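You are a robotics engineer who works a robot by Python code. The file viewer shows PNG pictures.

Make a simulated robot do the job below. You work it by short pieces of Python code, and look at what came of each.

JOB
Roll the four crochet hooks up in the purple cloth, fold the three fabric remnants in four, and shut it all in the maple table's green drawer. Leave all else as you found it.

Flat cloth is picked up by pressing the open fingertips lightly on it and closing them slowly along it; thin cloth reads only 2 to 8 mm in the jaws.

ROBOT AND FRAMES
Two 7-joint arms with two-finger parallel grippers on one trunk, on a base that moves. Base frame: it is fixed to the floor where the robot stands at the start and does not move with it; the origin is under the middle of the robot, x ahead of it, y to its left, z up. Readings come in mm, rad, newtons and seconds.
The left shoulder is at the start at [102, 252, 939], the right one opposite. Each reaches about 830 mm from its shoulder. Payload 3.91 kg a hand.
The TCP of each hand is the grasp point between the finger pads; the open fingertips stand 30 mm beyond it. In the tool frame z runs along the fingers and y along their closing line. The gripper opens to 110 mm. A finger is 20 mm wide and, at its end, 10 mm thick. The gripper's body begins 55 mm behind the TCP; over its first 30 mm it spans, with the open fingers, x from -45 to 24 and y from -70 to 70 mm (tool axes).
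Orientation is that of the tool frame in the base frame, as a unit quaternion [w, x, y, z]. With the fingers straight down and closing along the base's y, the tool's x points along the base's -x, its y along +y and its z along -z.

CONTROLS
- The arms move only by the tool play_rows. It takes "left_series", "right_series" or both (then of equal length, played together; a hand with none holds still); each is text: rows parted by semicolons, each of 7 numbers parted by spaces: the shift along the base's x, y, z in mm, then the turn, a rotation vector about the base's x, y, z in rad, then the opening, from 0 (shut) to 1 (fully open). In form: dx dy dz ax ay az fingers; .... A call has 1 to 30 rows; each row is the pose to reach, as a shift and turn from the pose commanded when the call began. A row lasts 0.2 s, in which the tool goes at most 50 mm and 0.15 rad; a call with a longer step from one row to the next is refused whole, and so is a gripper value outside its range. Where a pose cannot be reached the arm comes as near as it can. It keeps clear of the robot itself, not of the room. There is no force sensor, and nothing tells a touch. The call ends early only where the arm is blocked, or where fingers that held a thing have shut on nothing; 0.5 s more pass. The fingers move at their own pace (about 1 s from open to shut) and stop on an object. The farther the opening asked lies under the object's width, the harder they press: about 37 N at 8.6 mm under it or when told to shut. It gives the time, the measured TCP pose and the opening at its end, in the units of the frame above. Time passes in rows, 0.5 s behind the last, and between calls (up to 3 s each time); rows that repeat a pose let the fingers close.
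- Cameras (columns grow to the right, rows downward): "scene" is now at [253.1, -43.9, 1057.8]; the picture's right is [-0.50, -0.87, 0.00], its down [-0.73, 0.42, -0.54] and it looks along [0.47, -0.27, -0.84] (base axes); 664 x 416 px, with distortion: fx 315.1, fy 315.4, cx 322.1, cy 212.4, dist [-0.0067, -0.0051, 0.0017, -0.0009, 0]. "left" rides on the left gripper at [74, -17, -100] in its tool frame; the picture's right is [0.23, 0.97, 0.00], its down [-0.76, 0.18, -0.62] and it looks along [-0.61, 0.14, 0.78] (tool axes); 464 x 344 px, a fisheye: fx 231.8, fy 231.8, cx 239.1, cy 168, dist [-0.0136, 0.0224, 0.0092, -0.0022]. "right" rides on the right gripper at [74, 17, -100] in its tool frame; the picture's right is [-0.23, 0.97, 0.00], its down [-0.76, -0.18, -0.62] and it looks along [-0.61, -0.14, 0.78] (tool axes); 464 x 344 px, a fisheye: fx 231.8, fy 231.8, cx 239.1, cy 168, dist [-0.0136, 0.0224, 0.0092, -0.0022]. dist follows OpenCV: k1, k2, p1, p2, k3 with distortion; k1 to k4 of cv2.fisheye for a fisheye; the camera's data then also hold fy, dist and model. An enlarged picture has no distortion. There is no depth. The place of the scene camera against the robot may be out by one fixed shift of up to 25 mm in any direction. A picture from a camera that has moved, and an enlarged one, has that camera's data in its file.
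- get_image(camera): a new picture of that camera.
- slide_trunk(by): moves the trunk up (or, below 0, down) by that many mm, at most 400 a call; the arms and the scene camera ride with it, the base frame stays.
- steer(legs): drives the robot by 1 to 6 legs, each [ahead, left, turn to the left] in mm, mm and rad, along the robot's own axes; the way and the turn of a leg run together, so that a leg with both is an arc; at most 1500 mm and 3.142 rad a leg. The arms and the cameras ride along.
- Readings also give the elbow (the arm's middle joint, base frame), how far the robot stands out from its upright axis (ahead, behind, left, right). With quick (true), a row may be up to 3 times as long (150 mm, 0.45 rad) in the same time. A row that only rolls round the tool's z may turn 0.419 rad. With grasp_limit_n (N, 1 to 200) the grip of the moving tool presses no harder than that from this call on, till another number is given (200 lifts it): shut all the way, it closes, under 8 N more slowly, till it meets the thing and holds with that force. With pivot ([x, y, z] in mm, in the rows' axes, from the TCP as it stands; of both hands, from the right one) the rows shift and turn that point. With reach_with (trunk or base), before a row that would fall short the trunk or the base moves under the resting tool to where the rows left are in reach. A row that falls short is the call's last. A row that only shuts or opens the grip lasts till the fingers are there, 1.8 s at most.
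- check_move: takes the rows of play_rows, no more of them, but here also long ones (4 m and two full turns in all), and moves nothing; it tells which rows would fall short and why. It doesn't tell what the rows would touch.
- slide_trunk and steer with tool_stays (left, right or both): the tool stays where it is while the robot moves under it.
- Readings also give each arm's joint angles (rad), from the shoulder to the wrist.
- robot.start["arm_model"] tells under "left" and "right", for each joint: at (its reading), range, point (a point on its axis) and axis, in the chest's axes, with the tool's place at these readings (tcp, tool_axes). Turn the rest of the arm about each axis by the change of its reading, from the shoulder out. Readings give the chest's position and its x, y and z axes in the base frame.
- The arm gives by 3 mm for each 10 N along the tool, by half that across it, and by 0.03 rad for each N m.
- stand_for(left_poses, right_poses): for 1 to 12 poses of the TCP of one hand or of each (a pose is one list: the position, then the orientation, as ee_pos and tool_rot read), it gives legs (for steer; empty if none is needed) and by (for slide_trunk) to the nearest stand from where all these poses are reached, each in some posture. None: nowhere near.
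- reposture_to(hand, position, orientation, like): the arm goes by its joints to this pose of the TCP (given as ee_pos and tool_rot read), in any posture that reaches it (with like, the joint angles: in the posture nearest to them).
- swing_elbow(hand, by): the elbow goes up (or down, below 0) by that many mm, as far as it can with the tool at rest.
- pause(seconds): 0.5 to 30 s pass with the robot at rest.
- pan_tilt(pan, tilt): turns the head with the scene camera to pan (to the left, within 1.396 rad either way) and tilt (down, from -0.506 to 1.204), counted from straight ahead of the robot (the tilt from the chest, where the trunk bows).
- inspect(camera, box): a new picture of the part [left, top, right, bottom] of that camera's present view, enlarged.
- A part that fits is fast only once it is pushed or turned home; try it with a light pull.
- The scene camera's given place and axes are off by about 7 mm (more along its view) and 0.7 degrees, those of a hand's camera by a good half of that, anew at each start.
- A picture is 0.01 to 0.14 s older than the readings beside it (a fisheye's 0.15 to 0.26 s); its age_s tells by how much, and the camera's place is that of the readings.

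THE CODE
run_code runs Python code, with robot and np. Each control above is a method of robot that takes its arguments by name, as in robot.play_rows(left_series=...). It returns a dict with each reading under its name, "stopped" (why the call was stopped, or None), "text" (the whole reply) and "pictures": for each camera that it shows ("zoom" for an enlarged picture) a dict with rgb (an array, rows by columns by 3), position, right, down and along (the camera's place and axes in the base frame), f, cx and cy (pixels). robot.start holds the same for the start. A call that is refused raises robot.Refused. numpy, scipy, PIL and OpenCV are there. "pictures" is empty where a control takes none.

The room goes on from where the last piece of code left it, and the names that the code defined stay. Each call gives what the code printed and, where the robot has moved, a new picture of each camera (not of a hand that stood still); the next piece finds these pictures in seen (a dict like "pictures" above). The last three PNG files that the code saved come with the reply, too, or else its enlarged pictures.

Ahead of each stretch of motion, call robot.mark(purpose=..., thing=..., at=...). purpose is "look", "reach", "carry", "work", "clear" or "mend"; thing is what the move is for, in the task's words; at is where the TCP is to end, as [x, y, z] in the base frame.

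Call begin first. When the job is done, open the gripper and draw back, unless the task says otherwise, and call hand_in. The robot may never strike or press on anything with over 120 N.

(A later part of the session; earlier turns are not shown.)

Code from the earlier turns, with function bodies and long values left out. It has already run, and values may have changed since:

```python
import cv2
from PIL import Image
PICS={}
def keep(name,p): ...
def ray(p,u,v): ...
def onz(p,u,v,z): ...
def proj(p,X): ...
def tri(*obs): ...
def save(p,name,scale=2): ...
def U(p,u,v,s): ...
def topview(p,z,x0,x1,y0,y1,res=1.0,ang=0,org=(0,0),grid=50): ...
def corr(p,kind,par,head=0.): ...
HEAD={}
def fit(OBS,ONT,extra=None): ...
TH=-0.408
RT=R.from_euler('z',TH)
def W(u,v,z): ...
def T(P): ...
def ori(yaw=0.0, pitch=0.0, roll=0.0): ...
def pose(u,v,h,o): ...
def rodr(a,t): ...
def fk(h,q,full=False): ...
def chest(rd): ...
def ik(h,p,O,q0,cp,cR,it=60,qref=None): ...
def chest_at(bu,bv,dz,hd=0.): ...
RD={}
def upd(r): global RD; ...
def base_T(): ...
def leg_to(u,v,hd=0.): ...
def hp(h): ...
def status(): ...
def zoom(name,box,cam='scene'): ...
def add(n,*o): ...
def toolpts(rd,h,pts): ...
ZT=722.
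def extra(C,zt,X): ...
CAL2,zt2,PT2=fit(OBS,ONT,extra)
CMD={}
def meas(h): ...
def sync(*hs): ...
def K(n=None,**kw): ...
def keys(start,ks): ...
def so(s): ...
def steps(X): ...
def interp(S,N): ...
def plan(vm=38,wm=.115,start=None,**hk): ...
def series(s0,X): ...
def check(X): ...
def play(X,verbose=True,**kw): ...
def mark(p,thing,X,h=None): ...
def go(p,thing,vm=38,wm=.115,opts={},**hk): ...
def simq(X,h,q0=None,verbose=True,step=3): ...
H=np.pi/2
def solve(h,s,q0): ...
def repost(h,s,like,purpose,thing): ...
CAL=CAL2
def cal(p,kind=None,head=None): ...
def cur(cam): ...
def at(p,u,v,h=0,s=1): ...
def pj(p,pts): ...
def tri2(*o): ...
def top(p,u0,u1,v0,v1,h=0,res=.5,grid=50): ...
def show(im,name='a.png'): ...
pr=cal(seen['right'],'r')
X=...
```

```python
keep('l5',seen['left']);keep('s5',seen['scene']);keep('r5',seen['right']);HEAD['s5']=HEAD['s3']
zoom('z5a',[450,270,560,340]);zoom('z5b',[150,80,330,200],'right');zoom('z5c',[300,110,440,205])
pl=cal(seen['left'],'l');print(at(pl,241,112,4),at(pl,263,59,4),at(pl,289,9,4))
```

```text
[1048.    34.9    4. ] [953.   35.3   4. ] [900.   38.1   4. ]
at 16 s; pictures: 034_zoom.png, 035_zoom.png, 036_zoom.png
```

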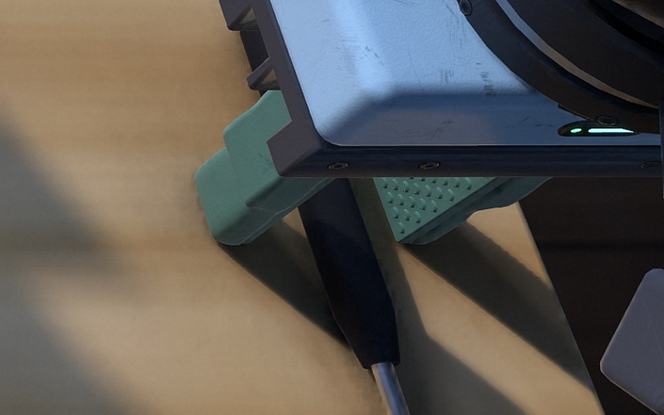

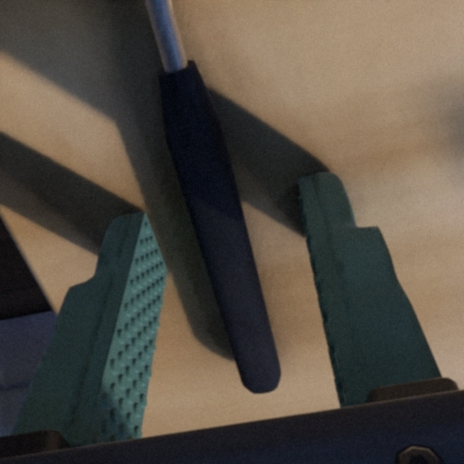

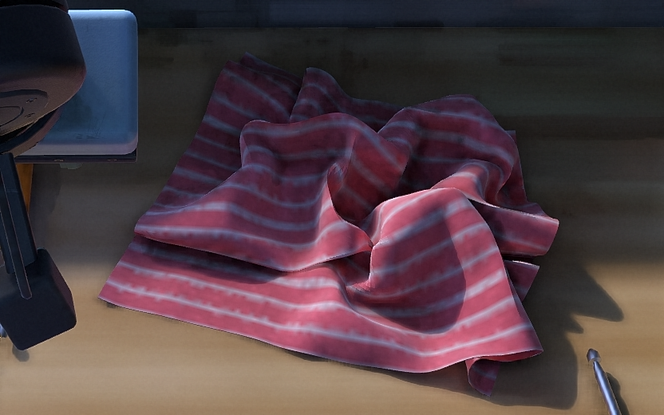

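```python
X=plan(right=[K(1,h=29.6),K(5,g=0),K(2)],left=[K(1,u=940,v=31,h=88),K(5,u=973,v=35,h=38,g=32),K(2,u=975,h=28)])
check(X)
mark('reach','black and orange crochet hooks',X,'left');play(X,grasp_limit_n=15)
zoom('z6',[170,60,330,200],'left')
```

```text
8 rows: every row is in reach
right n 8 cmd [ 656.8 -317.    29.6] err [-1.1  0.3  0.6] [ 0.005  0.001 -0.004] w 12.0 q [ 1.37  1.12 -1.33  2.12  1.11 -1.4   1.01]
left n 8 cmd [975.  35.  28.] err [-0.3  0.1 -0.1] [-0.006 -0.002  0.001] w 33.0 q [ 1.71  0.1  -1.62  0.91  0.72 -0.92  1.13]
at 18 s; pictures: scene, right, left, 039_zoom.png
```

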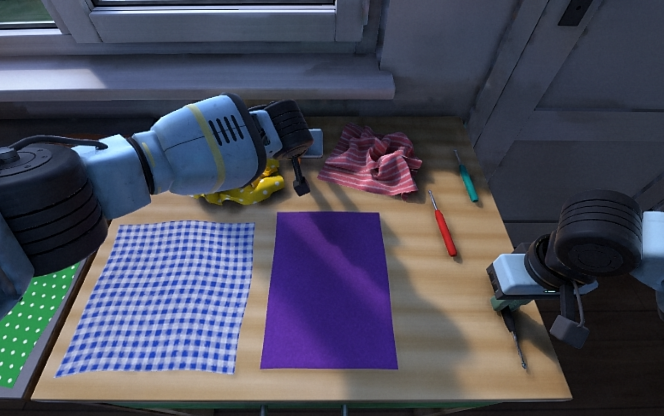

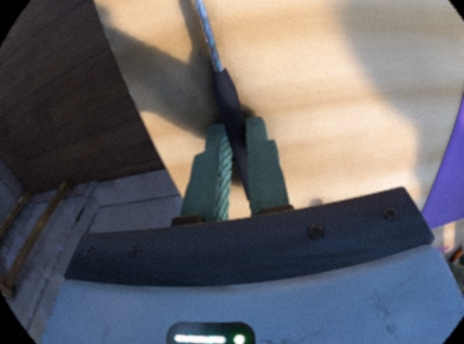

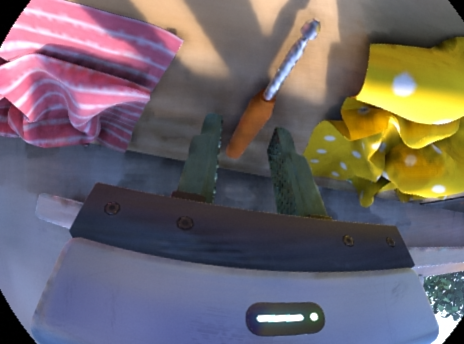

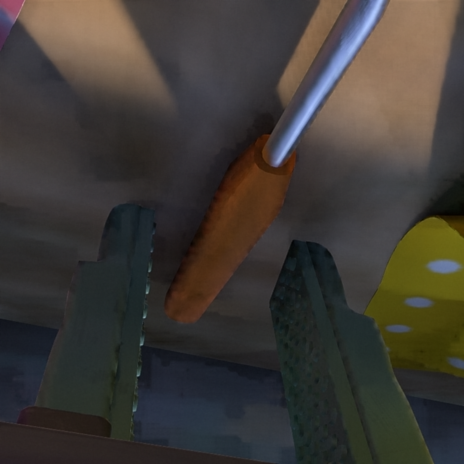

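```python
keep('l6',seen['left'])
l5=cal(PICS['l5'],'l');l6=cal(PICS['l6'],'l');z6=cal(PICS['z6'],'l')
a=cv2.resize(PICS['l5']['rgb'][0:130,180:340],None,fx=4,fy=4,interpolation=cv2.INTER_CUBIC);b=cv2.resize(PICS['l6']['rgb'][0:130,160:340],None,fx=4,fy=4,interpolation=cv2.INTER_CUBIC)
show(np.hstack([a,b]))
print(tri2((l5,215,19),(l6,183,40)),tri2((l5,289,9),(l6,317,21)),tri2((l5,264,58),(z6,275,157)))
```

```text
(array([940.4,  -8.4, -17.5]), array([0.2, 0.2])) (array([897.5,  37.8,   5. ]), array([1.5, 1.5])) (array([966.1,  40.1, -10.3]), array([1.6, 1.6]))
at 18 s; pictures: a.png
```

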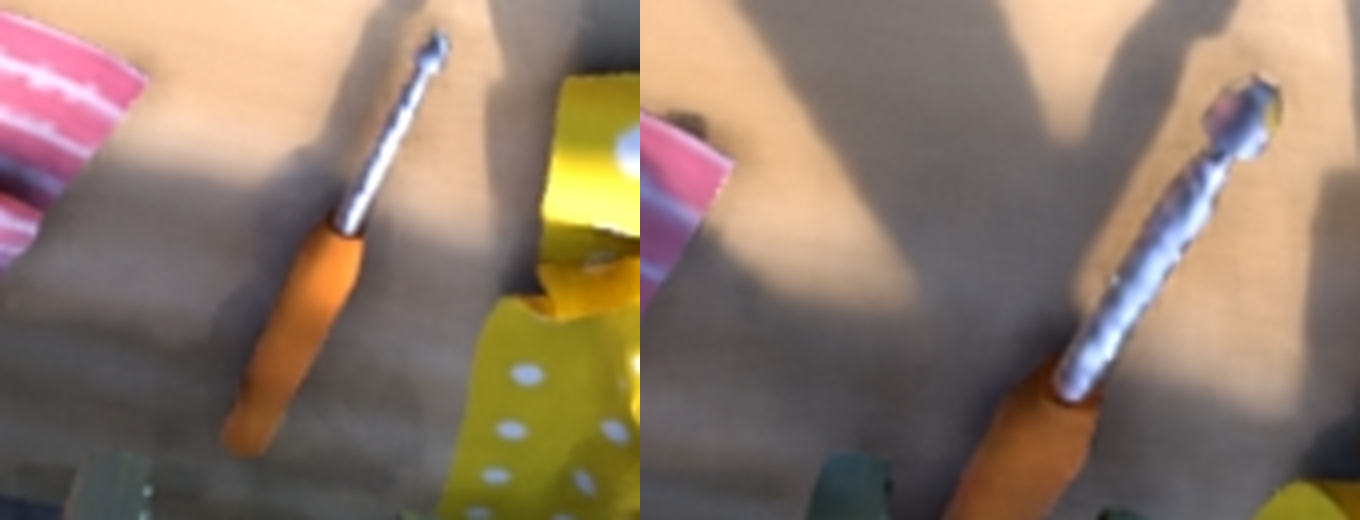

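```python
for h in (-4,0,4,8):
    print(h,'l5',at(l5,289,8,h),at(l5,266.5,56,h),at(l5,241,113,h),at(l5,217,19.5,h-5),'| l6',at(l6,316,20,h),at(z6,277,153,h),at(z6,181,318,h),at(l6,183.3,40,h-5))
print(at(cal(PICS['z5c']),99,298,-1))
```

```text
-4 l5 [904.5  39.6  -4. ] [957.   38.6  -4. ] [1065.2   36.9   -4. ] [933.6  -5.6  -9. ] | l6 [901.4  40.5  -4. ] [954.3  39.2  -4. ] [1069.4   37.3   -4. ] [931.4  -5.8  -9. ]
0 l5 [901.9  38.7  -0. ] [952.8  37.8  -0. ] [1057.8   36.1   -0. ] [930.3  -5.2  -5. ] | l6 [898.7  39.   -0. ] [948.5  37.8  -0. ] [1056.7   36.    -0. ] [927.2  -4.6  -5. ]
4 l5 [899.2  37.9   4. ] [948.6  37.    4. ] [1050.4   35.3    4. ] [926.9  -4.7  -1. ] | l6 [896.1  37.5   4. ] [942.6  36.4   4. ] [1043.9   34.7    4. ] [923.   -3.4  -1. ]
8 l5 [896.6  37.    8. ] [944.4  36.1   8. ] [1042.9   34.5    8. ] [923.5  -4.2   3. ] | l6 [893.4  36.    8. ] [936.8  35.    8. ] [1031.2   33.4    8. ] [918.9  -2.2   3. ]
[928.5 -12.7  -1. ]
at 18 s; pictures: none, as the robot has not moved
```

```python
go('reach','orange crochet hook',left=[K(2,h=23.5,v=35.5,g=26)])
zoom('z7',[170,60,330,200],'left')
```

```text
left n 2 cmd [975.   35.5  23.5] err [-0.1 -0.2  0.2] [ 0.001 -0.     0.004] w 26.0 q [ 1.7   0.09 -1.62  0.9   0.71 -0.92  1.14]
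at 18 s; pictures: scene, left, 042_zoom.png
```

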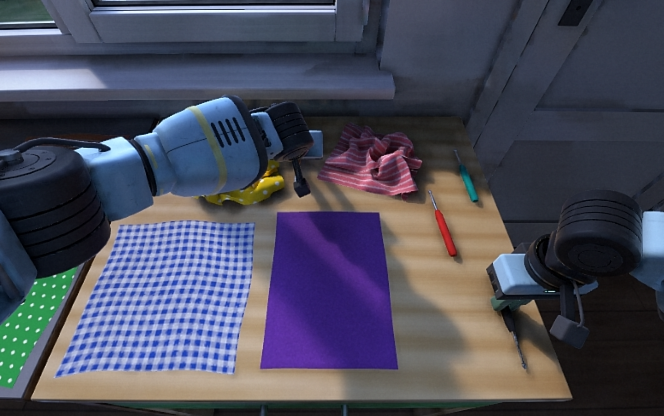

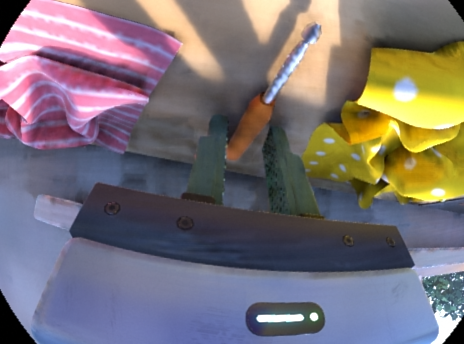

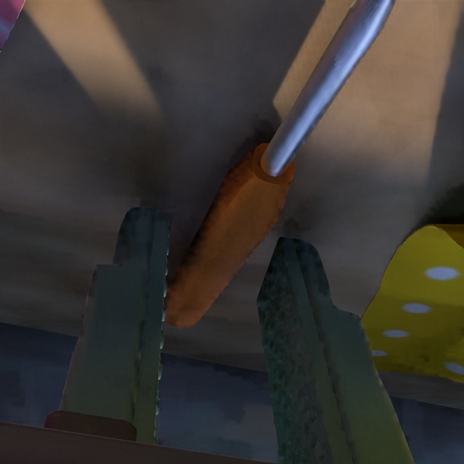

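```python
go('reach','orange crochet hook',opts=dict(grasp_limit_n=15),left=[K(1,g=0)])
if 9<RD['left_grip_width']<17:
    X=plan(left=[K(3,u=955,h=62),K(6,u=850,v=15,h=85,yaw=-.7,pitch=.52,roll=-.42),K(7,u=778,v=-20,h=58,yaw=-H,pitch=0,roll=-.65),K(3,u=776,v=-22,h=33)],
           right=[K(3,h=60),K(6,u=675,v=-300,h=85,yaw=-.3),K(7,u=705,v=-260,h=90,yaw=-.8),K(3,u=712,v=-250,yaw=-.9)])
    check(X);mark('carry','orange crochet hook',X,'left');play(X)
    zoom('z8',[150,60,350,200],'left');zoom('z8s',[240,180,420,290])
```

```text
left n 1 cmd [975.   35.5  23.5] err [-0.2  0.2  0.1] [0.001 0.    0.002] w 12.0 q [ 1.7   0.09 -1.62  0.9   0.71 -0.92  1.14]
21 rows: every row is in reach
left n 21 cmd [776. -22.  33.] err [-0.2 -0.4 -0.4] [-0.    -0.002 -0.002] w 11.6 q [ 1.76  0.42 -1.76  1.51  1.7  -0.68 -0.67]
right n 21 cmd [ 712. -250.   90.] err [-0.5  0.1  0.2] [ 0.004 -0.002 -0.001] w 11.6 q [ 1.48  0.87 -1.2   2.02  1.2  -1.64  1.96]
at 24 s; pictures: scene, right, left, 047_zoom.png, 048_zoom.png
```

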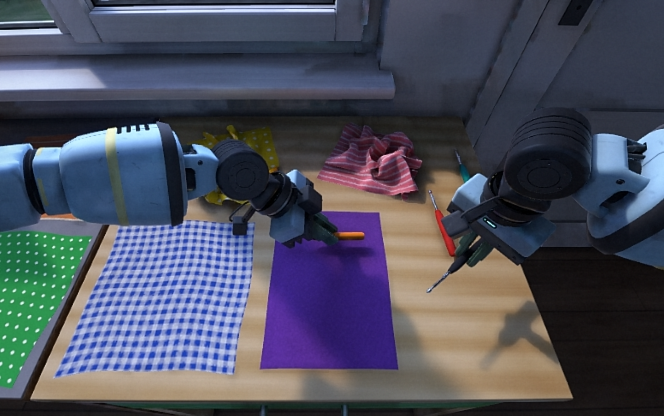

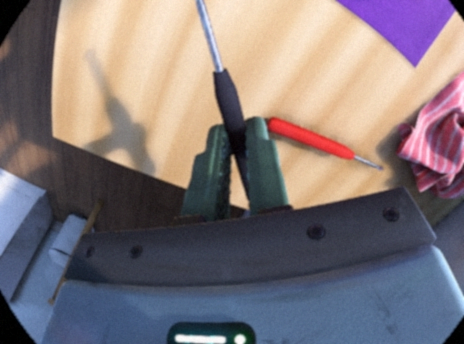

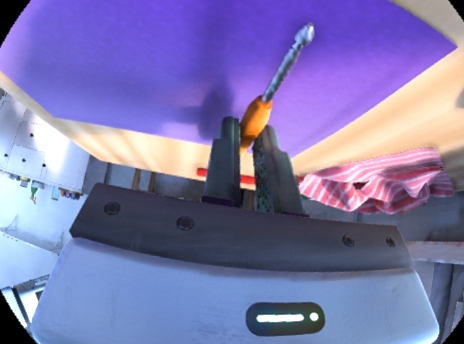

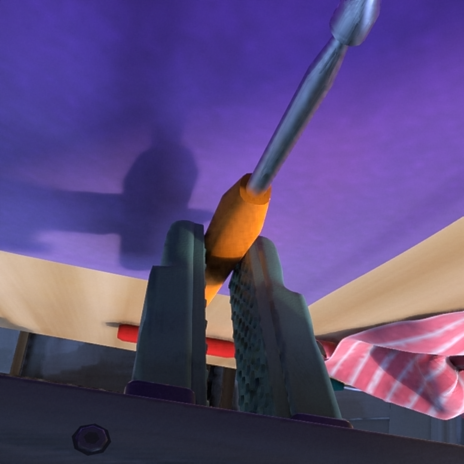

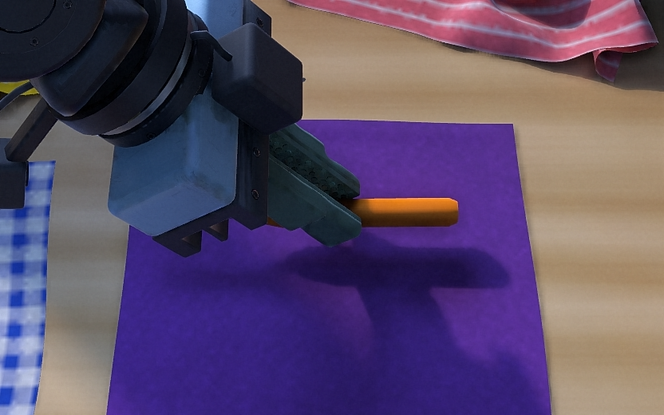

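```python
z=cal(PICS['z8s']);zb=cal(PICS['z3b'])
print('red end',at(zb,309,383,4.5),'shadow',at(zb,329,407,-1.6))
for h in (8,12,16): print(h,at(z,458,212,h),'shadow',at(z,508,270,0))
print(at(z,513,124,0))
```

```text
red end [ 742.9 -255.7    4.5] shadow [ 731.8 -265.7   -1.6]
8 [ 780.4 -100.8    8. ] shadow [ 752.5 -123.7   -0. ]
12 [ 778.  -100.2   12. ] shadow [ 752.5 -123.7   -0. ]
16 [775.6 -99.6  16. ] shadow [ 752.5 -123.7   -0. ]
[ 839.4 -135.3   -0. ]
at 24 s; pictures: none, as the robot has not moved
```

```python
go('carry','orange crochet hook',left=[K(2,h=26.3),K(1),K(1,g=20)])
X=plan(left=[K(3,h=55,v=-5),K(7,u=750,v=190,h=120,roll=-.3,g=40),K(3,u=740,v=230,h=130,roll=-.25)],
       right=[K(3,u=720,v=-235,yaw=-1.0),K(7,u=748,v=-60,h=70,yaw=-H),K(3,u=750,v=-47,h=40)])
check(X);mark('carry','black crochet hook',X,'right');play(X)
zoom('z9',[140,0,340,200],'right');zoom('z9s',[240,180,420,290])
```

```text
left n 4 cmd [776.  -22.   26.3] err [-0.2  0.  -0.2] [ 0.    -0.004 -0.001] w 19.6 q [ 1.75  0.42 -1.76  1.49  1.7  -0.68 -0.68]
13 rows: every row is in reach
left n 13 cmd [740. 230. 130.] err [-0.4 -0.5 -0.1] [ 0.003  0.    -0.002] w 39.2 q [ 2.12  1.   -1.87  1.93  1.67 -1.12 -0.69]
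right n 13 cmd [750. -47.  40.] err [-0.8  0.2 -0.1] [0.005 0.001 0.002] w 11.6 q [ 1.47  0.25 -1.27  1.57  0.99 -1.68  2.76]
at 28 s; pictures: scene, right, left, 053_zoom.png, 054_zoom.png
```

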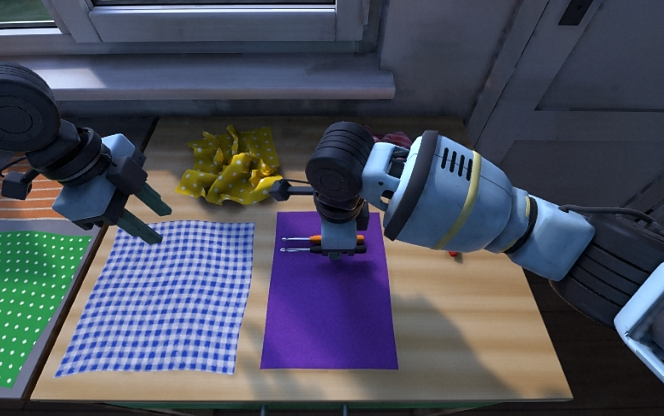

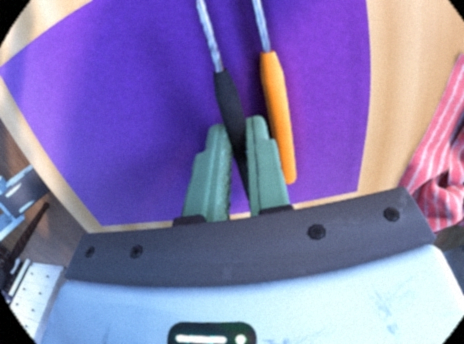

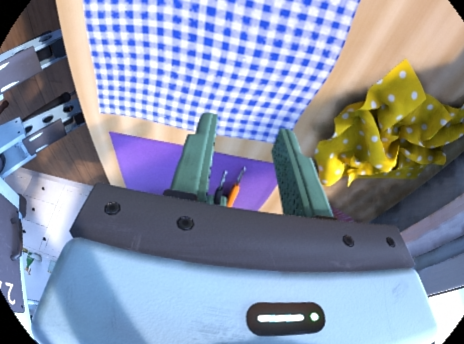

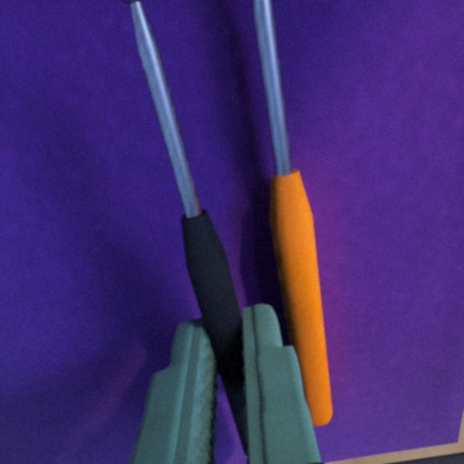

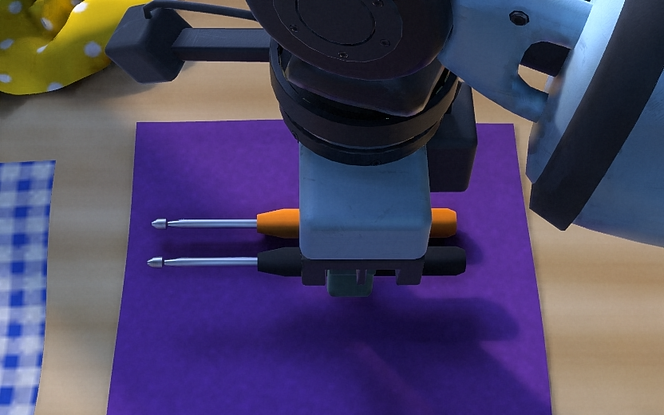

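```python
go('carry','black crochet hook',right=[K(2,h=31.3),K(1),K(1,g=19)])
X=plan(right=[K(2,h=58,yaw=-1.45),K(8,u=775,v=-170,h=80,yaw=-.65,g=36),K(7,u=796,v=-253,h=50,yaw=.085),K(3,h=29.5)])
check(X);mark('reach','red crochet hook',X);play(X)
zoom('z10',[150,60,330,220],'right');zoom('z10s',[240,180,420,290])
```

```text
right n 4 cmd [750.  -47.   31.3] err [-1.  -0.1 -0. ] [ 0.007  0.002 -0.001] w 18.6 q [ 1.46  0.25 -1.27  1.56  0.97 -1.66  2.75]
20 rows: every row is in reach
right n 20 cmd [ 796.  -253.    29.5] err [-0.8  0.1  0.9] [ 0.006 -0.002 -0.   ] w 36.6 q [ 1.58  0.72 -1.37  1.59  1.2  -1.45  0.78]
at 34 s; pictures: scene, right, 059_zoom.png, 060_zoom.png
```

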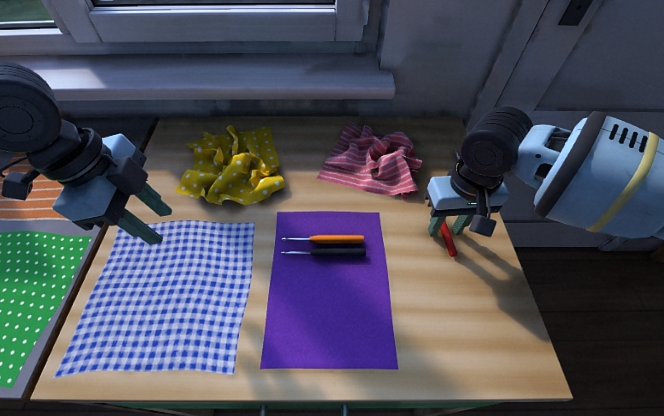

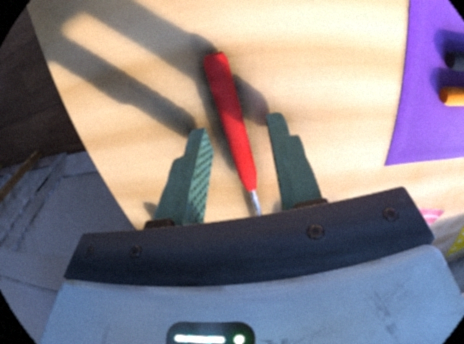

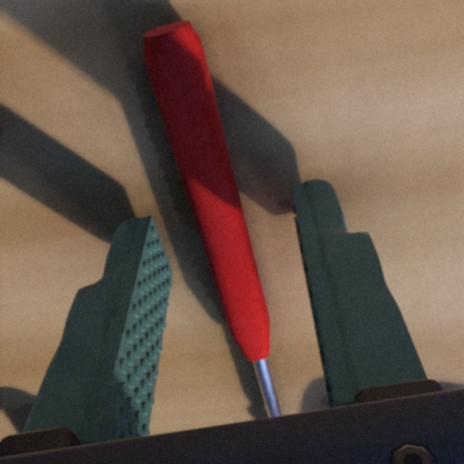

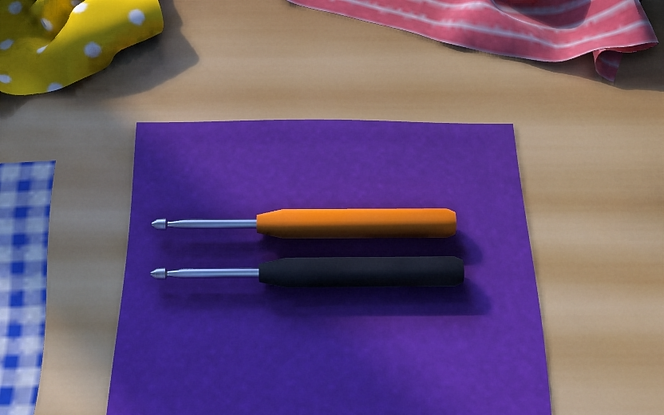

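```python
z=cal(PICS['z10s']);print(at(z,456,222,6),at(z,463,271,6),at(z,151,224,6),at(z,150,273,6))
go('reach','red crochet hook',right=[K(1,g=0)])
if 9<RD['right_grip_width']<17:
    X=plan(right=[K(2,h=55,yaw=.15),K(7,u=745,v=-140,h=75,yaw=.9),K(6,u=720,v=-47,h=48,yaw=H),K(2,u=723,h=34),K(4,u=740,h=33),K(1,h=32),K(1),K(1,g=18)])
    check(X);mark('carry','red crochet hook',X);play(X)
```

```text
[775.8 -99.8   6. ] [ 748.7 -101.     6. ] [774.8  50.    6. ] [747.7  48.4   6. ]
right n 1 cmd [ 796.  -253.    29.5] err [-0.8  0.2  0.9] [ 0.006 -0.002 -0.   ] w 11.8 q [ 1.58  0.72 -1.37  1.59  1.2  -1.45  0.78]
24 rows: every row is in reach
right n 24 cmd [740. -47.  32.] err [-0.2 -0.1  0.1] [-0.002  0.001  0.004] w 17.6 q [ 1.67  0.29 -1.57  1.59  1.19 -1.46 -0.24]
at 41 s; pictures: scene, right
```

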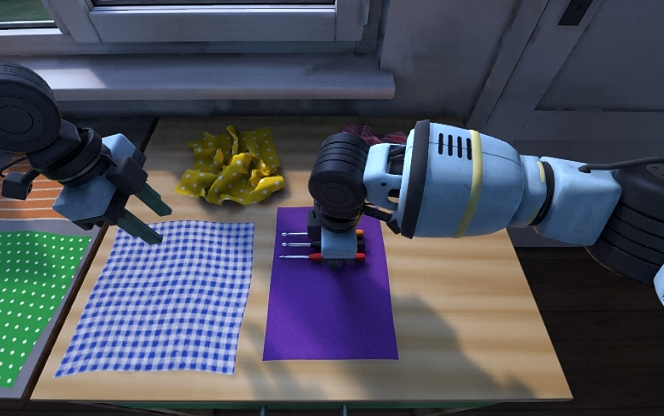

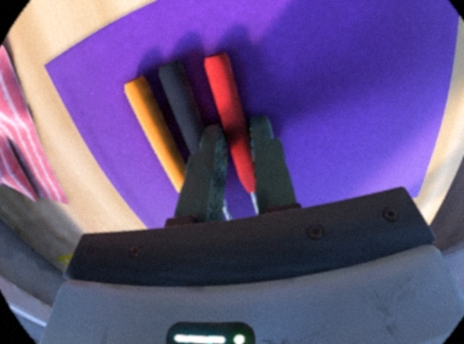

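```python
X=plan(right=[K(2,h=58,yaw=1.5),K(7,u=830,v=-215,h=90,yaw=.7,pitch=.1,g=34),K(6,u=913,v=-330,h=55,yaw=.03,pitch=.2),K(3,u=915,h=30)])
check(X);mark('reach','teal crochet hook',X);play(X)
zoom('z11',[150,60,330,220],'right');zoom('z11s',[240,180,420,290]);zoom('z11t',[180,190,480,380])
```

```text
18 rows: every row is in reach
right n 18 cmd [ 915. -330.   30.] err [-0.9 -0.1 -0. ] [0.004 0.001 0.   ] w 33.8 q [ 1.62  0.64 -1.31  1.14  1.15 -1.23  0.48]
at 45 s; pictures: scene, right, 068_zoom.png, 069_zoom.png, 070_zoom.png
```

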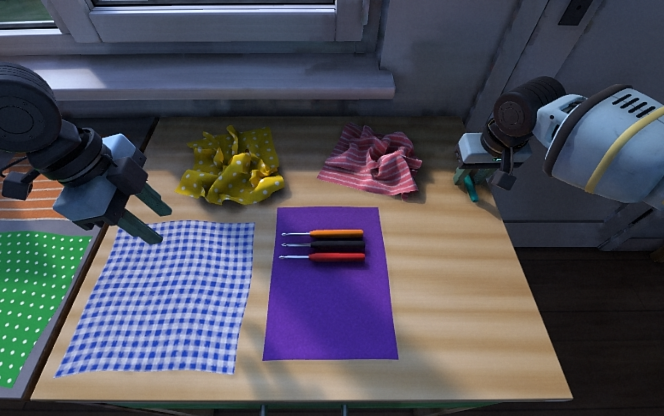

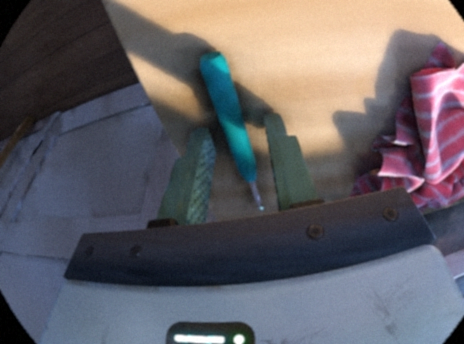

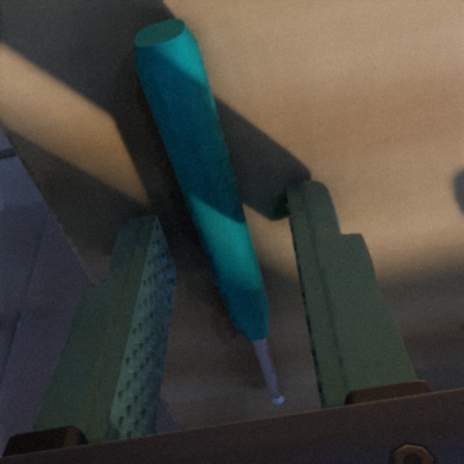

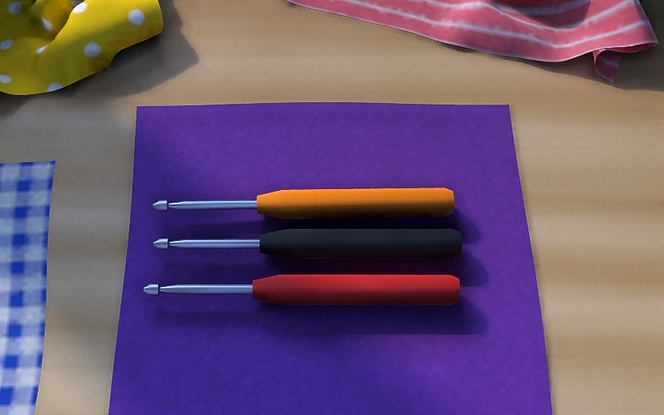

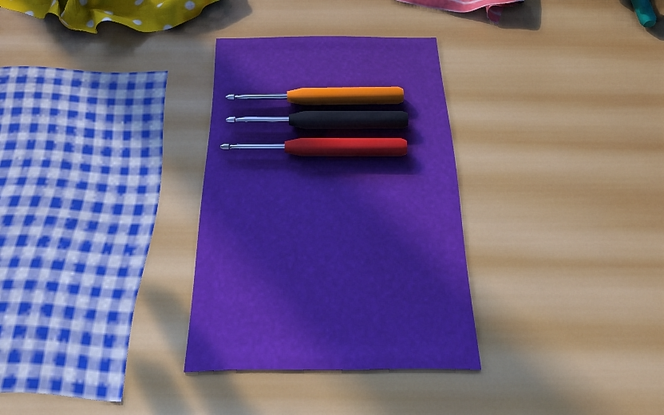

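```python
z=cal(PICS['z11s']);print(at(z,453,202,8),at(z,461,243,8),at(z,460,290,8),at(z,510,105,0),at(z,136,105,0))
go('reach','teal crochet hook',right=[K(1,h=31.3),K(1,g=0)])
if 9<RD['right_grip_width']<17:
    X=plan(right=[K(2,h=58,yaw=.1,u=910),K(7,u=800,v=-180,h=80,yaw=.85,pitch=.13,roll=.14),K(6,u=751,v=-54,h=58,yaw=H,pitch=0,roll=.2),K(2,u=750.5,v=-53,h=47)])
    check(X);mark('carry','teal crochet hook',X);play(X)
    zoom('z12',[140,20,340,220],'right');zoom('z12s',[260,200,400,285])
```

```text
[786.2 -98.9   8. ] [ 763. -101.    8.] [737.6 -98.6   8. ] [ 851.9 -135.1   -0. ] [852.1  64.6  -0. ]
right n 2 cmd [ 915.  -330.    31.3] err [-1.   0.3  0.6] [0.004 0.001 0.   ] w 12.0 q [ 1.62  0.64 -1.31  1.15  1.15 -1.24  0.48]
18 rows: every row is in reach
right n 18 cmd [750.5 -53.   47. ] err [-0.8 -0.4  0.3] [0.002 0.004 0.003] w 11.8 q [ 1.65  0.41 -1.5   1.66  1.24 -1.31 -0.33]
at 51 s; pictures: scene, right, 075_zoom.png, 076_zoom.png
```

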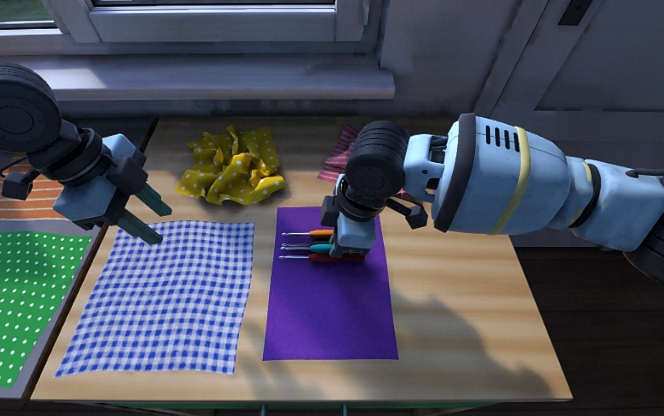

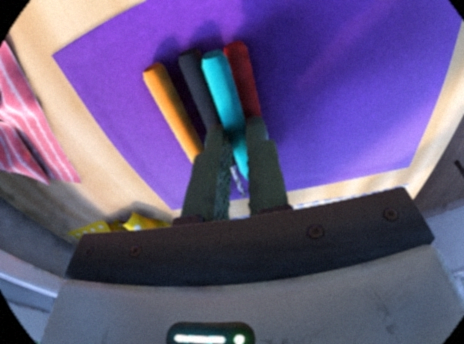

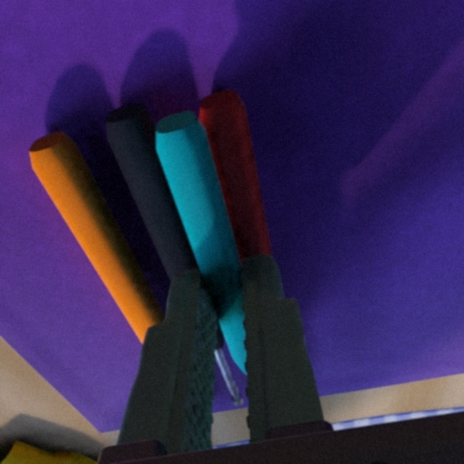

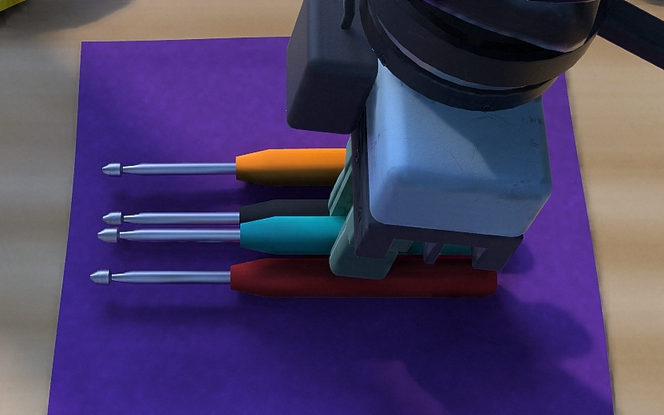

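```python
z=cal(PICS['z12s']);print(at(z,240,236,21),at(z,240,212,7),at(z,232,277,7))
pr=cal(seen['right'],'r');print('far right corner, right cam',at(pr,53,55,0))
go('carry','teal crochet hook',right=[K(1,h=45.3),K(1),K(1,g=19)])
X=plan(right=[K(2,h=62,u=755),K(5,u=820,v=-100,h=68,roll=0.05,g=34),K(3,u=830,v=-108,h=40,roll=0)],
       left=[K(2,u=752,v=205,h=122),K(5,u=818,v=65,h=75,roll=-.05,g=34),K(3,u=830,v=38,h=37,roll=0)])
check(X);mark('reach','purple cloth',X);play(X)
zoom('z13r',[120,20,340,220],'right');zoom('z13l',[130,20,350,220],'left');zoom('z13s',[240,170,420,285])
```

```text
[747.9  -4.6  21. ] [766.   -3.8   7. ] [738.6  -1.5   7. ]
far right corner, right cam [ 847.9 -134.3   -0. ]
right n 3 cmd [750.5 -53.   45.3] err [-0.7  0.  -0. ] [0.002 0.004 0.003] w 18.8 q [ 1.65  0.41 -1.5   1.66  1.23 -1.31 -0.33]
10 rows: every row is in reach
right n 10 cmd [ 830. -108.   40.] err [-0.8 -0.2  0.9] [-0.001  0.006  0.001] w 32.8 q [ 1.74  0.33 -1.54  1.32  1.28 -1.42 -0.56]
left n 10 cmd [830.  38.  37.] err [-0.6 -0.9  0.1] [-0.001 -0.006  0.002] w 33.2 q [ 1.95  0.19 -1.92  1.23  1.59 -1.19 -0.52]
at 54 s; pictures: scene, right, left, 081_zoom.png, 082_zoom.png, 083_zoom.png
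```

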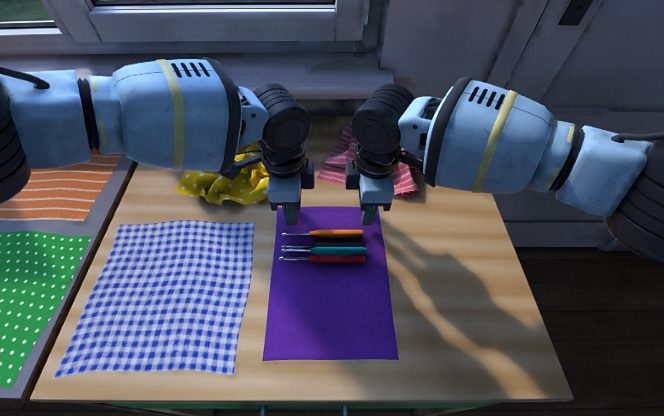

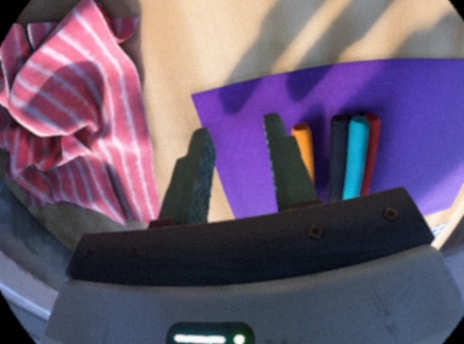

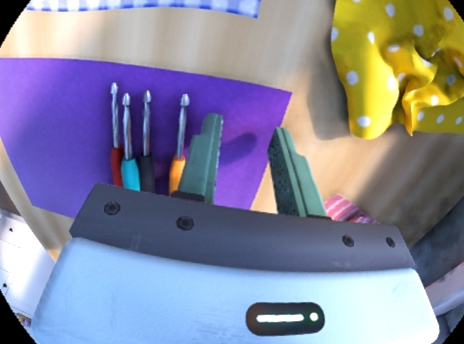

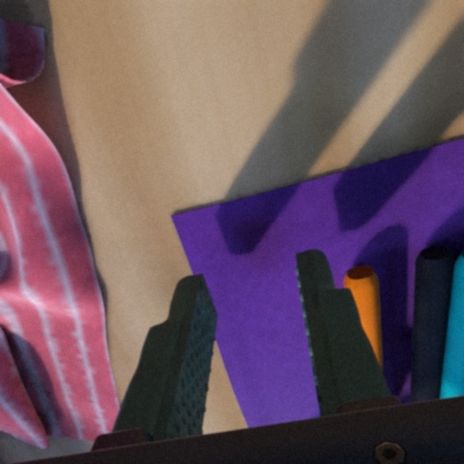

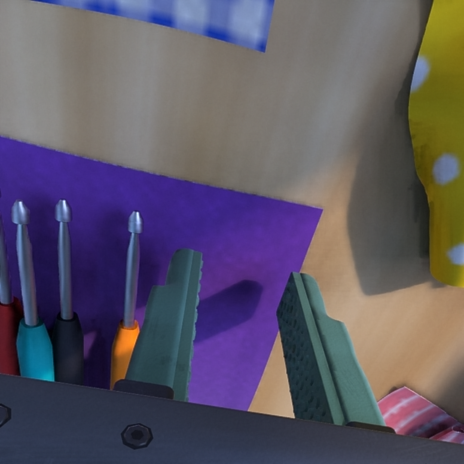

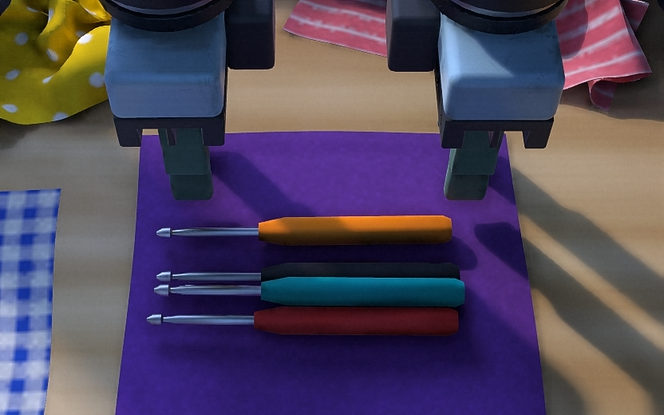

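```python
zr=cal(PICS['z13r']);zl=cal(PICS['z13l']);zs=cal(PICS['z13s'])
for h in (0,-4):
    print(h,'R',at(zr,173,214,h),at(zr,248,428,h),'tips',at(zr,203,275,h+11),at(zr,297,253,h+11),'shadow',at(zr,240,253,h),at(zr,350,230,h))
    print(h,'L',at(zl,322,209,h),at(zl,250,410,h),'shadow',at(zl,258,288,h))
for h in ('left','right'):
    P=T(toolpts(RD,h,[[10,26.5,30],[-10,26.5,30],[10,-26.5,30],[-10,-26.5,30]]))-[0,0,ZT];print(h,P.round(1),pj(zs,P).round())
print(at(zs,141,133,0),at(zs,506,132,0),at(zs,477,230,0))
```

```text
0 R [ 851.4 -137.    -0. ] [854.7 -16.4  -0. ] tips [ 845.8 -116.8   11. ] [ 811.2 -117.2   11. ] shadow [ 832.2 -117.    -0. ] [ 790.9 -116.3   -0. ]
0 L [854.   70.6  -0. ] [856.4 -39.   -0. ] shadow [840.5  34.   -0. ]
-4 R [ 852.6 -135.8   -4. ] [855.9 -11.6  -4. ] tips [ 846.9 -114.8    7. ] [ 811.2 -115.3    7. ] shadow [ 832.8 -115.2   -4. ] [ 790.3 -114.4   -4. ]
-4 L [855.3  69.5  -4. ] [857.7 -43.4  -4. ] shadow [841.3  31.8  -4. ]
left [[855.7  47.1   7. ]
 [855.7  27.1   6.9]
 [802.7  47.2   7.3]
 [802.7  27.2   7.2]] [[171. 121.]
 [208. 121.]
 [164. 203.]
 [203. 203.]]
right [[ 802.8 -118.1   10.7]
 [ 802.9  -98.1   10.8]
 [ 855.8 -118.2   11. ]
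 [ 855.9  -98.2   11.1]] [[486. 199.]
 [447. 199.]
 [477. 116.]
 [440. 116.]]
[852.7  64.   -0. ] [ 853.3 -134.9   -0. ] [ 790.6 -113.6   -0. ]
at 54 s; pictures: none, as the robot has not moved
```

```python
X=plan(right=[K(3,h=28.3,u=831),K(1),K(5,g=9,u=825),K(1,g=0)],left=[K(3,h=27.5,u=832),K(1),K(5,g=9,u=826),K(1,g=0)])
mark('reach','purple cloth',X);play(X,grasp_limit_n=20)
zoom('z14r',[120,20,340,220],'right');zoom('z14l',[130,20,350,220],'left');zoom('z14s',[240,170,420,285])
```

```text
right n 10 cmd [ 825.  -108.    28.3] err [-0.8 -0.3  1.1] [0.004 0.002 0.003] w 2.4 q [ 1.72  0.34 -1.54  1.33  1.26 -1.4  -0.56]
left n 10 cmd [826.   38.   27.5] err [-0.5 -0.6  0.5] [-0.001 -0.002  0.001] w 0.0 q [ 1.95  0.19 -1.94  1.23  1.58 -1.16 -0.51]
at 63 s; pictures: scene, right, left, 086_zoom.png, 087_zoom.png, 088_zoom.png
```

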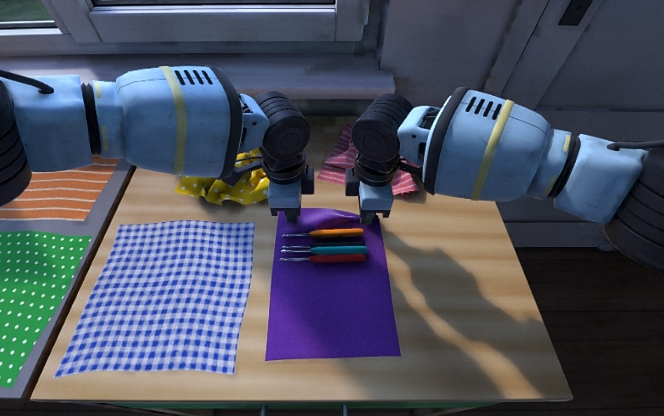

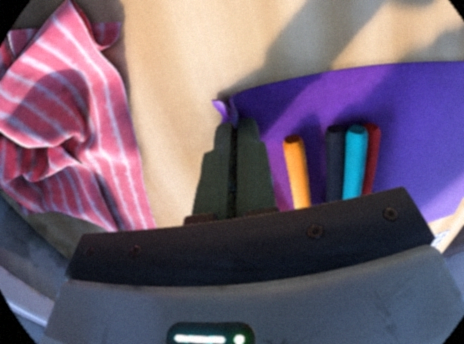

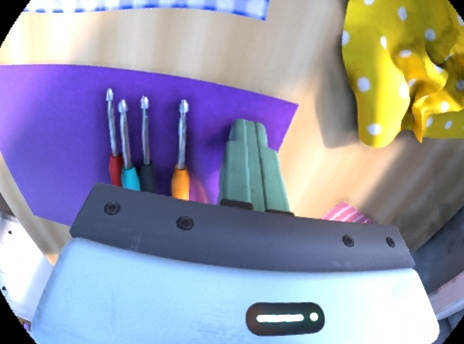

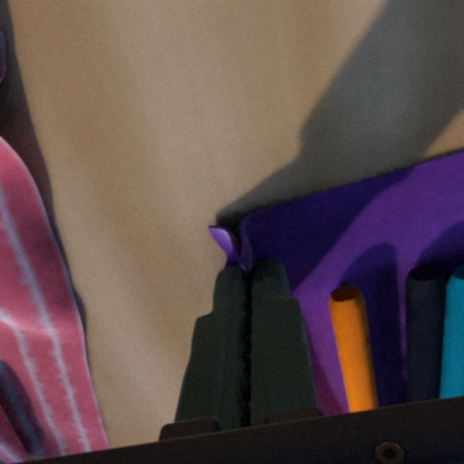

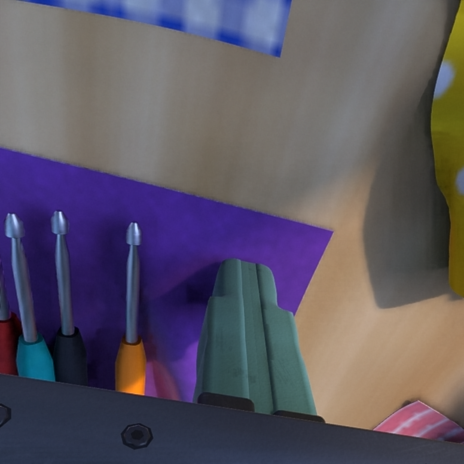

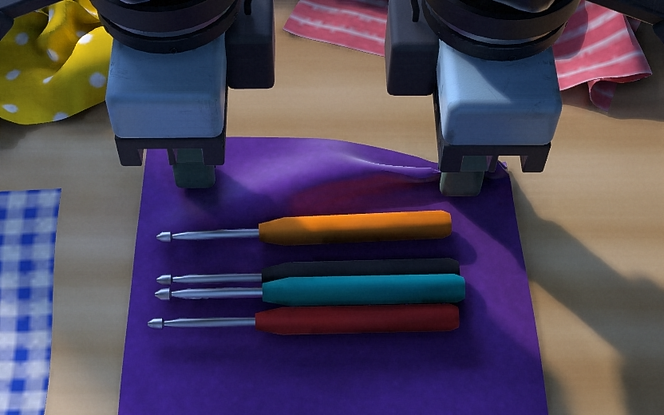

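```python
print(at(cal(PICS['z14l']),333,231,-2))
X=plan(left=[K(1,h=29,u=828),K(1,g=34),K(2,h=24),K(1),K(5,g=9,u=825),K(1,g=0)])
mark('mend','purple cloth',X);play(X,grasp_limit_n=20)
zoom('z15l',[130,20,350,220],'left');zoom('z15s',[240,170,420,285])
```

```text
[855.   66.4  -2. ]
left n 11 cmd [825.  38.  24.] err [-0.6 -0.6  2.3] [-0.001  0.003 -0.007] w 2.2 q [ 1.94  0.19 -1.94  1.24  1.58 -1.16 -0.51]
at 73 s; pictures: scene, 091_zoom.png, 092_zoom.png
```

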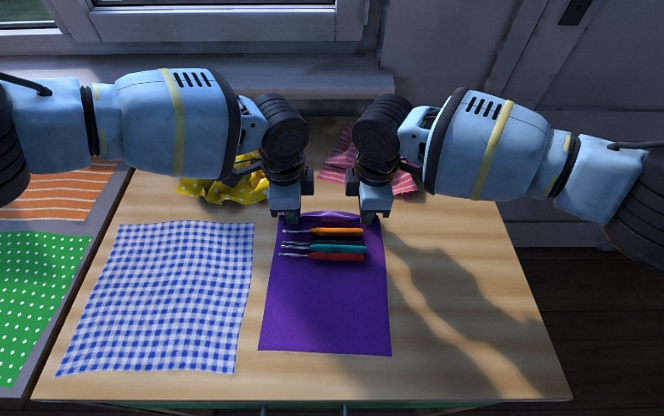

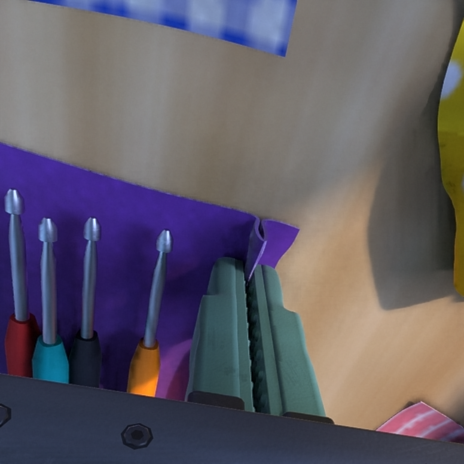

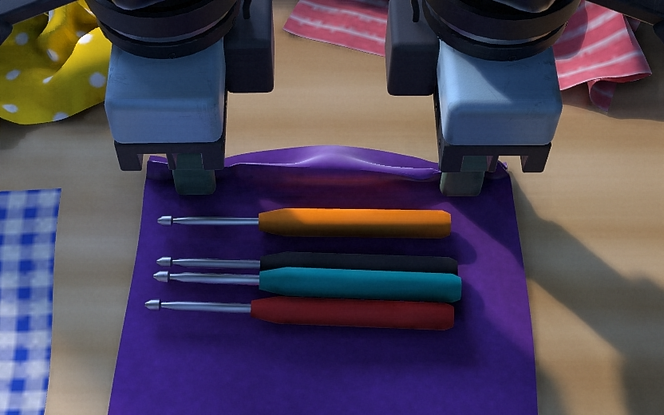

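```python
z=cal(PICS['z15s']);print(at(z,450,223,7),at(z,455,267,7),at(z,460,285,15),at(z,452,315,7))
ZO={'right':-1.6,'left':-4.3}
def TK(hand,n,ub,hb,p,**kw): return K(n,u=ub-30*np.sin(p),h=hb+30*np.cos(p)+ZO[hand],pitch=p,**kw)
X=plan(**{h:[TK(h,3,813,21,.15),TK(h,3,795,39,.4),TK(h,3,775,41,.65),TK(h,3,757,32,.8)] for h in('right','left')})
check(X);mark('work','purple cloth',X);play(X)
zoom('z16r',[120,20,380,240],'right');zoom('z16l',[100,20,350,240],'left');zoom('z16s',[240,170,420,285])
```

```text
[790.3 -99.    7. ] [764.7 -99.6   7. ] [ 750.1 -100.    15. ] [738.1 -96.1   7. ]
12 rows: every row is in reach
right n 12 cmd [ 735.5 -108.    51.3] err [-1.4  0.3  0.2] [0.007 0.001 0.003] w 2.2 q [ 1.63  0.52 -1.82  2.1   0.2  -1.53  0.21]
left n 12 cmd [735.5  38.   48.6] err [-0.8  0.4 -0.1] [-0.006  0.002 -0.006] w 2.2 q [ 2.    0.24 -2.21  2.03  0.42 -1.42  0.62]
at 76 s; pictures: scene, right, left, 096_zoom.png, 097_zoom.png, 098_zoom.png
```

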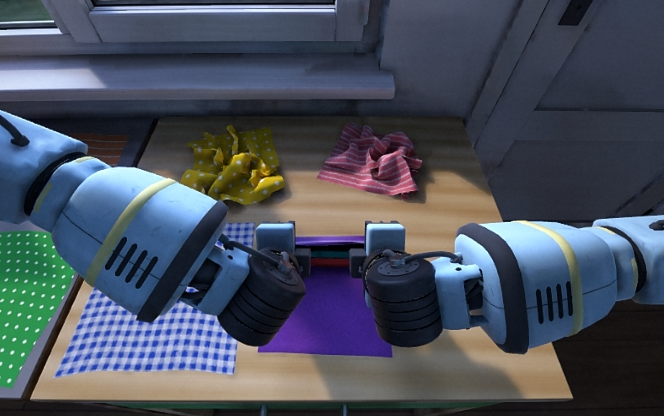

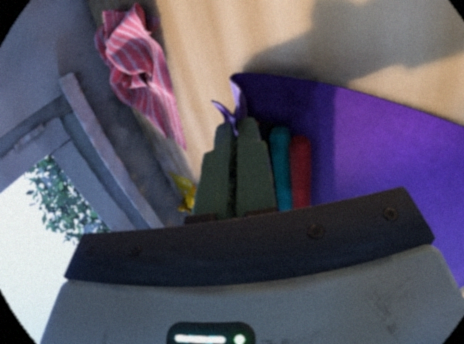

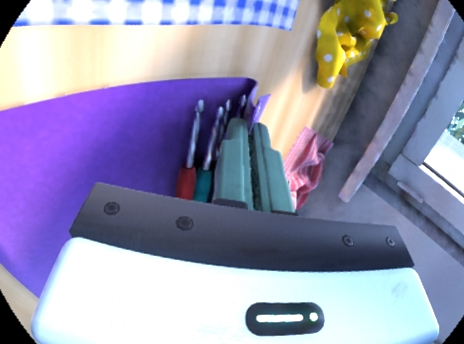

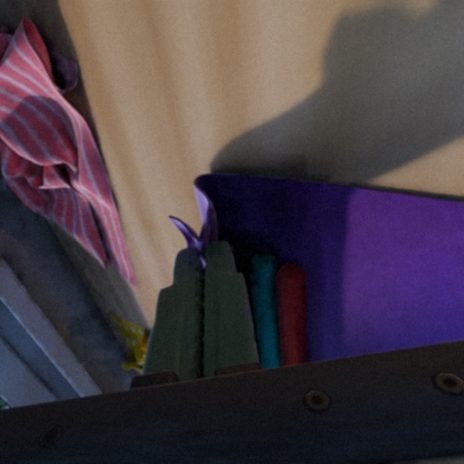

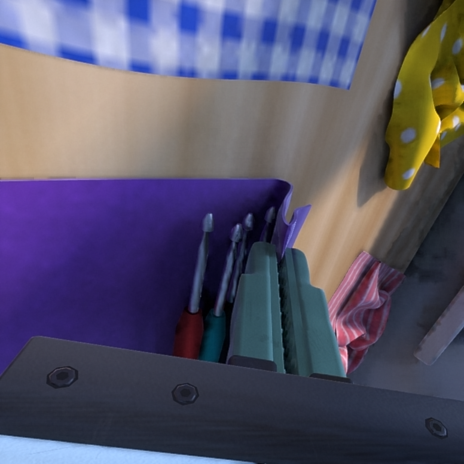

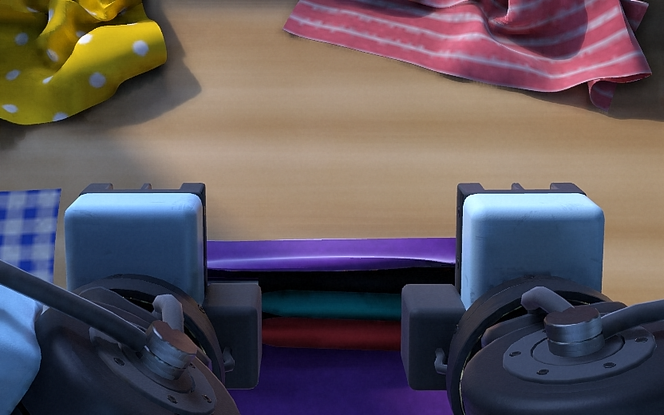

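```python
zl=cal(PICS['z16l']);zr=cal(PICS['z16r']);zs=cal(PICS['z16s'])
print('tips',at(zl,208,218,4),at(zl,236,228,12),at(zl,249,215,4),at(zl,271,209,4),'fold',at(zl,283,180,0))
print('ends',at(zr,290,266,7),at(zr,264,256,15),'fold',at(zr,205,175,1))
print(at(zs,330,333,7),at(zs,330,305,15),at(zs,330,238,30),at(zs,330,270,40))
zoom('z16t',[170,70,270,170],'right');zoom('z16u',[180,60,290,170],'left')
```

```text
tips [737.1  52.9   4. ] [746.5  50.6  12. ] [761.8  50.8   4. ] [776.9  51.9   4. ] fold [785.8  64.3  -0. ]
ends [728.5 -99.9   7. ] [ 735.6 -107.8   15. ] fold [ 778.2 -135.7    1. ]
[728.7 -37.2   7. ] [739.5 -37.2  15. ] [767.6 -37.3  30. ] [744.3 -36.8  40. ]
at 76 s; pictures: 100_zoom.png, 101_zoom.png
```

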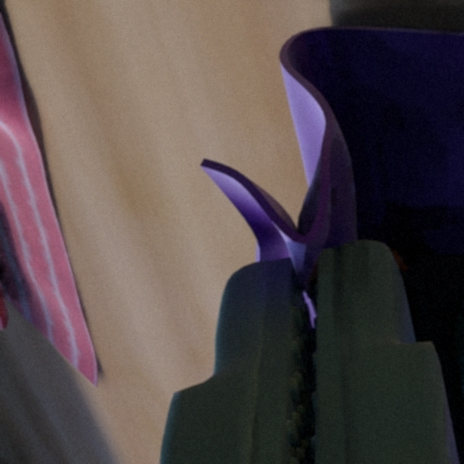

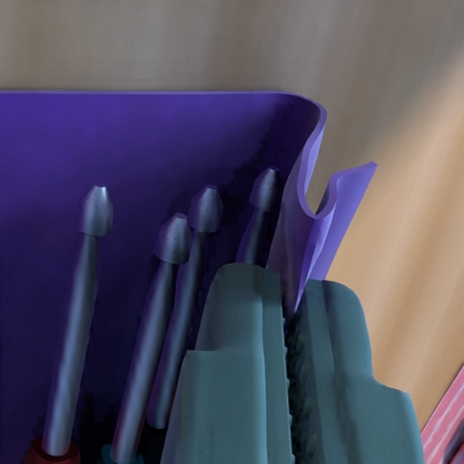

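```python
X=plan(left=[K(1,g=24),K(4,du=-32,dh=16,g=30)])
mark('clear','purple cloth',X);play(X)
zoom('z17l',[130,40,330,220],'left');zoom('z17s',[240,190,420,305])
```

```text
left n 5 cmd [703.5  38.   64.6] err [-0.5 -0.1  0.4] [-0.004 -0.001 -0.006] w 30.2 q [ 2.01  0.23 -2.2   2.14  0.43 -1.52  0.66]
at 78 s; pictures: scene, left, 103_zoom.png, 104_zoom.png
```

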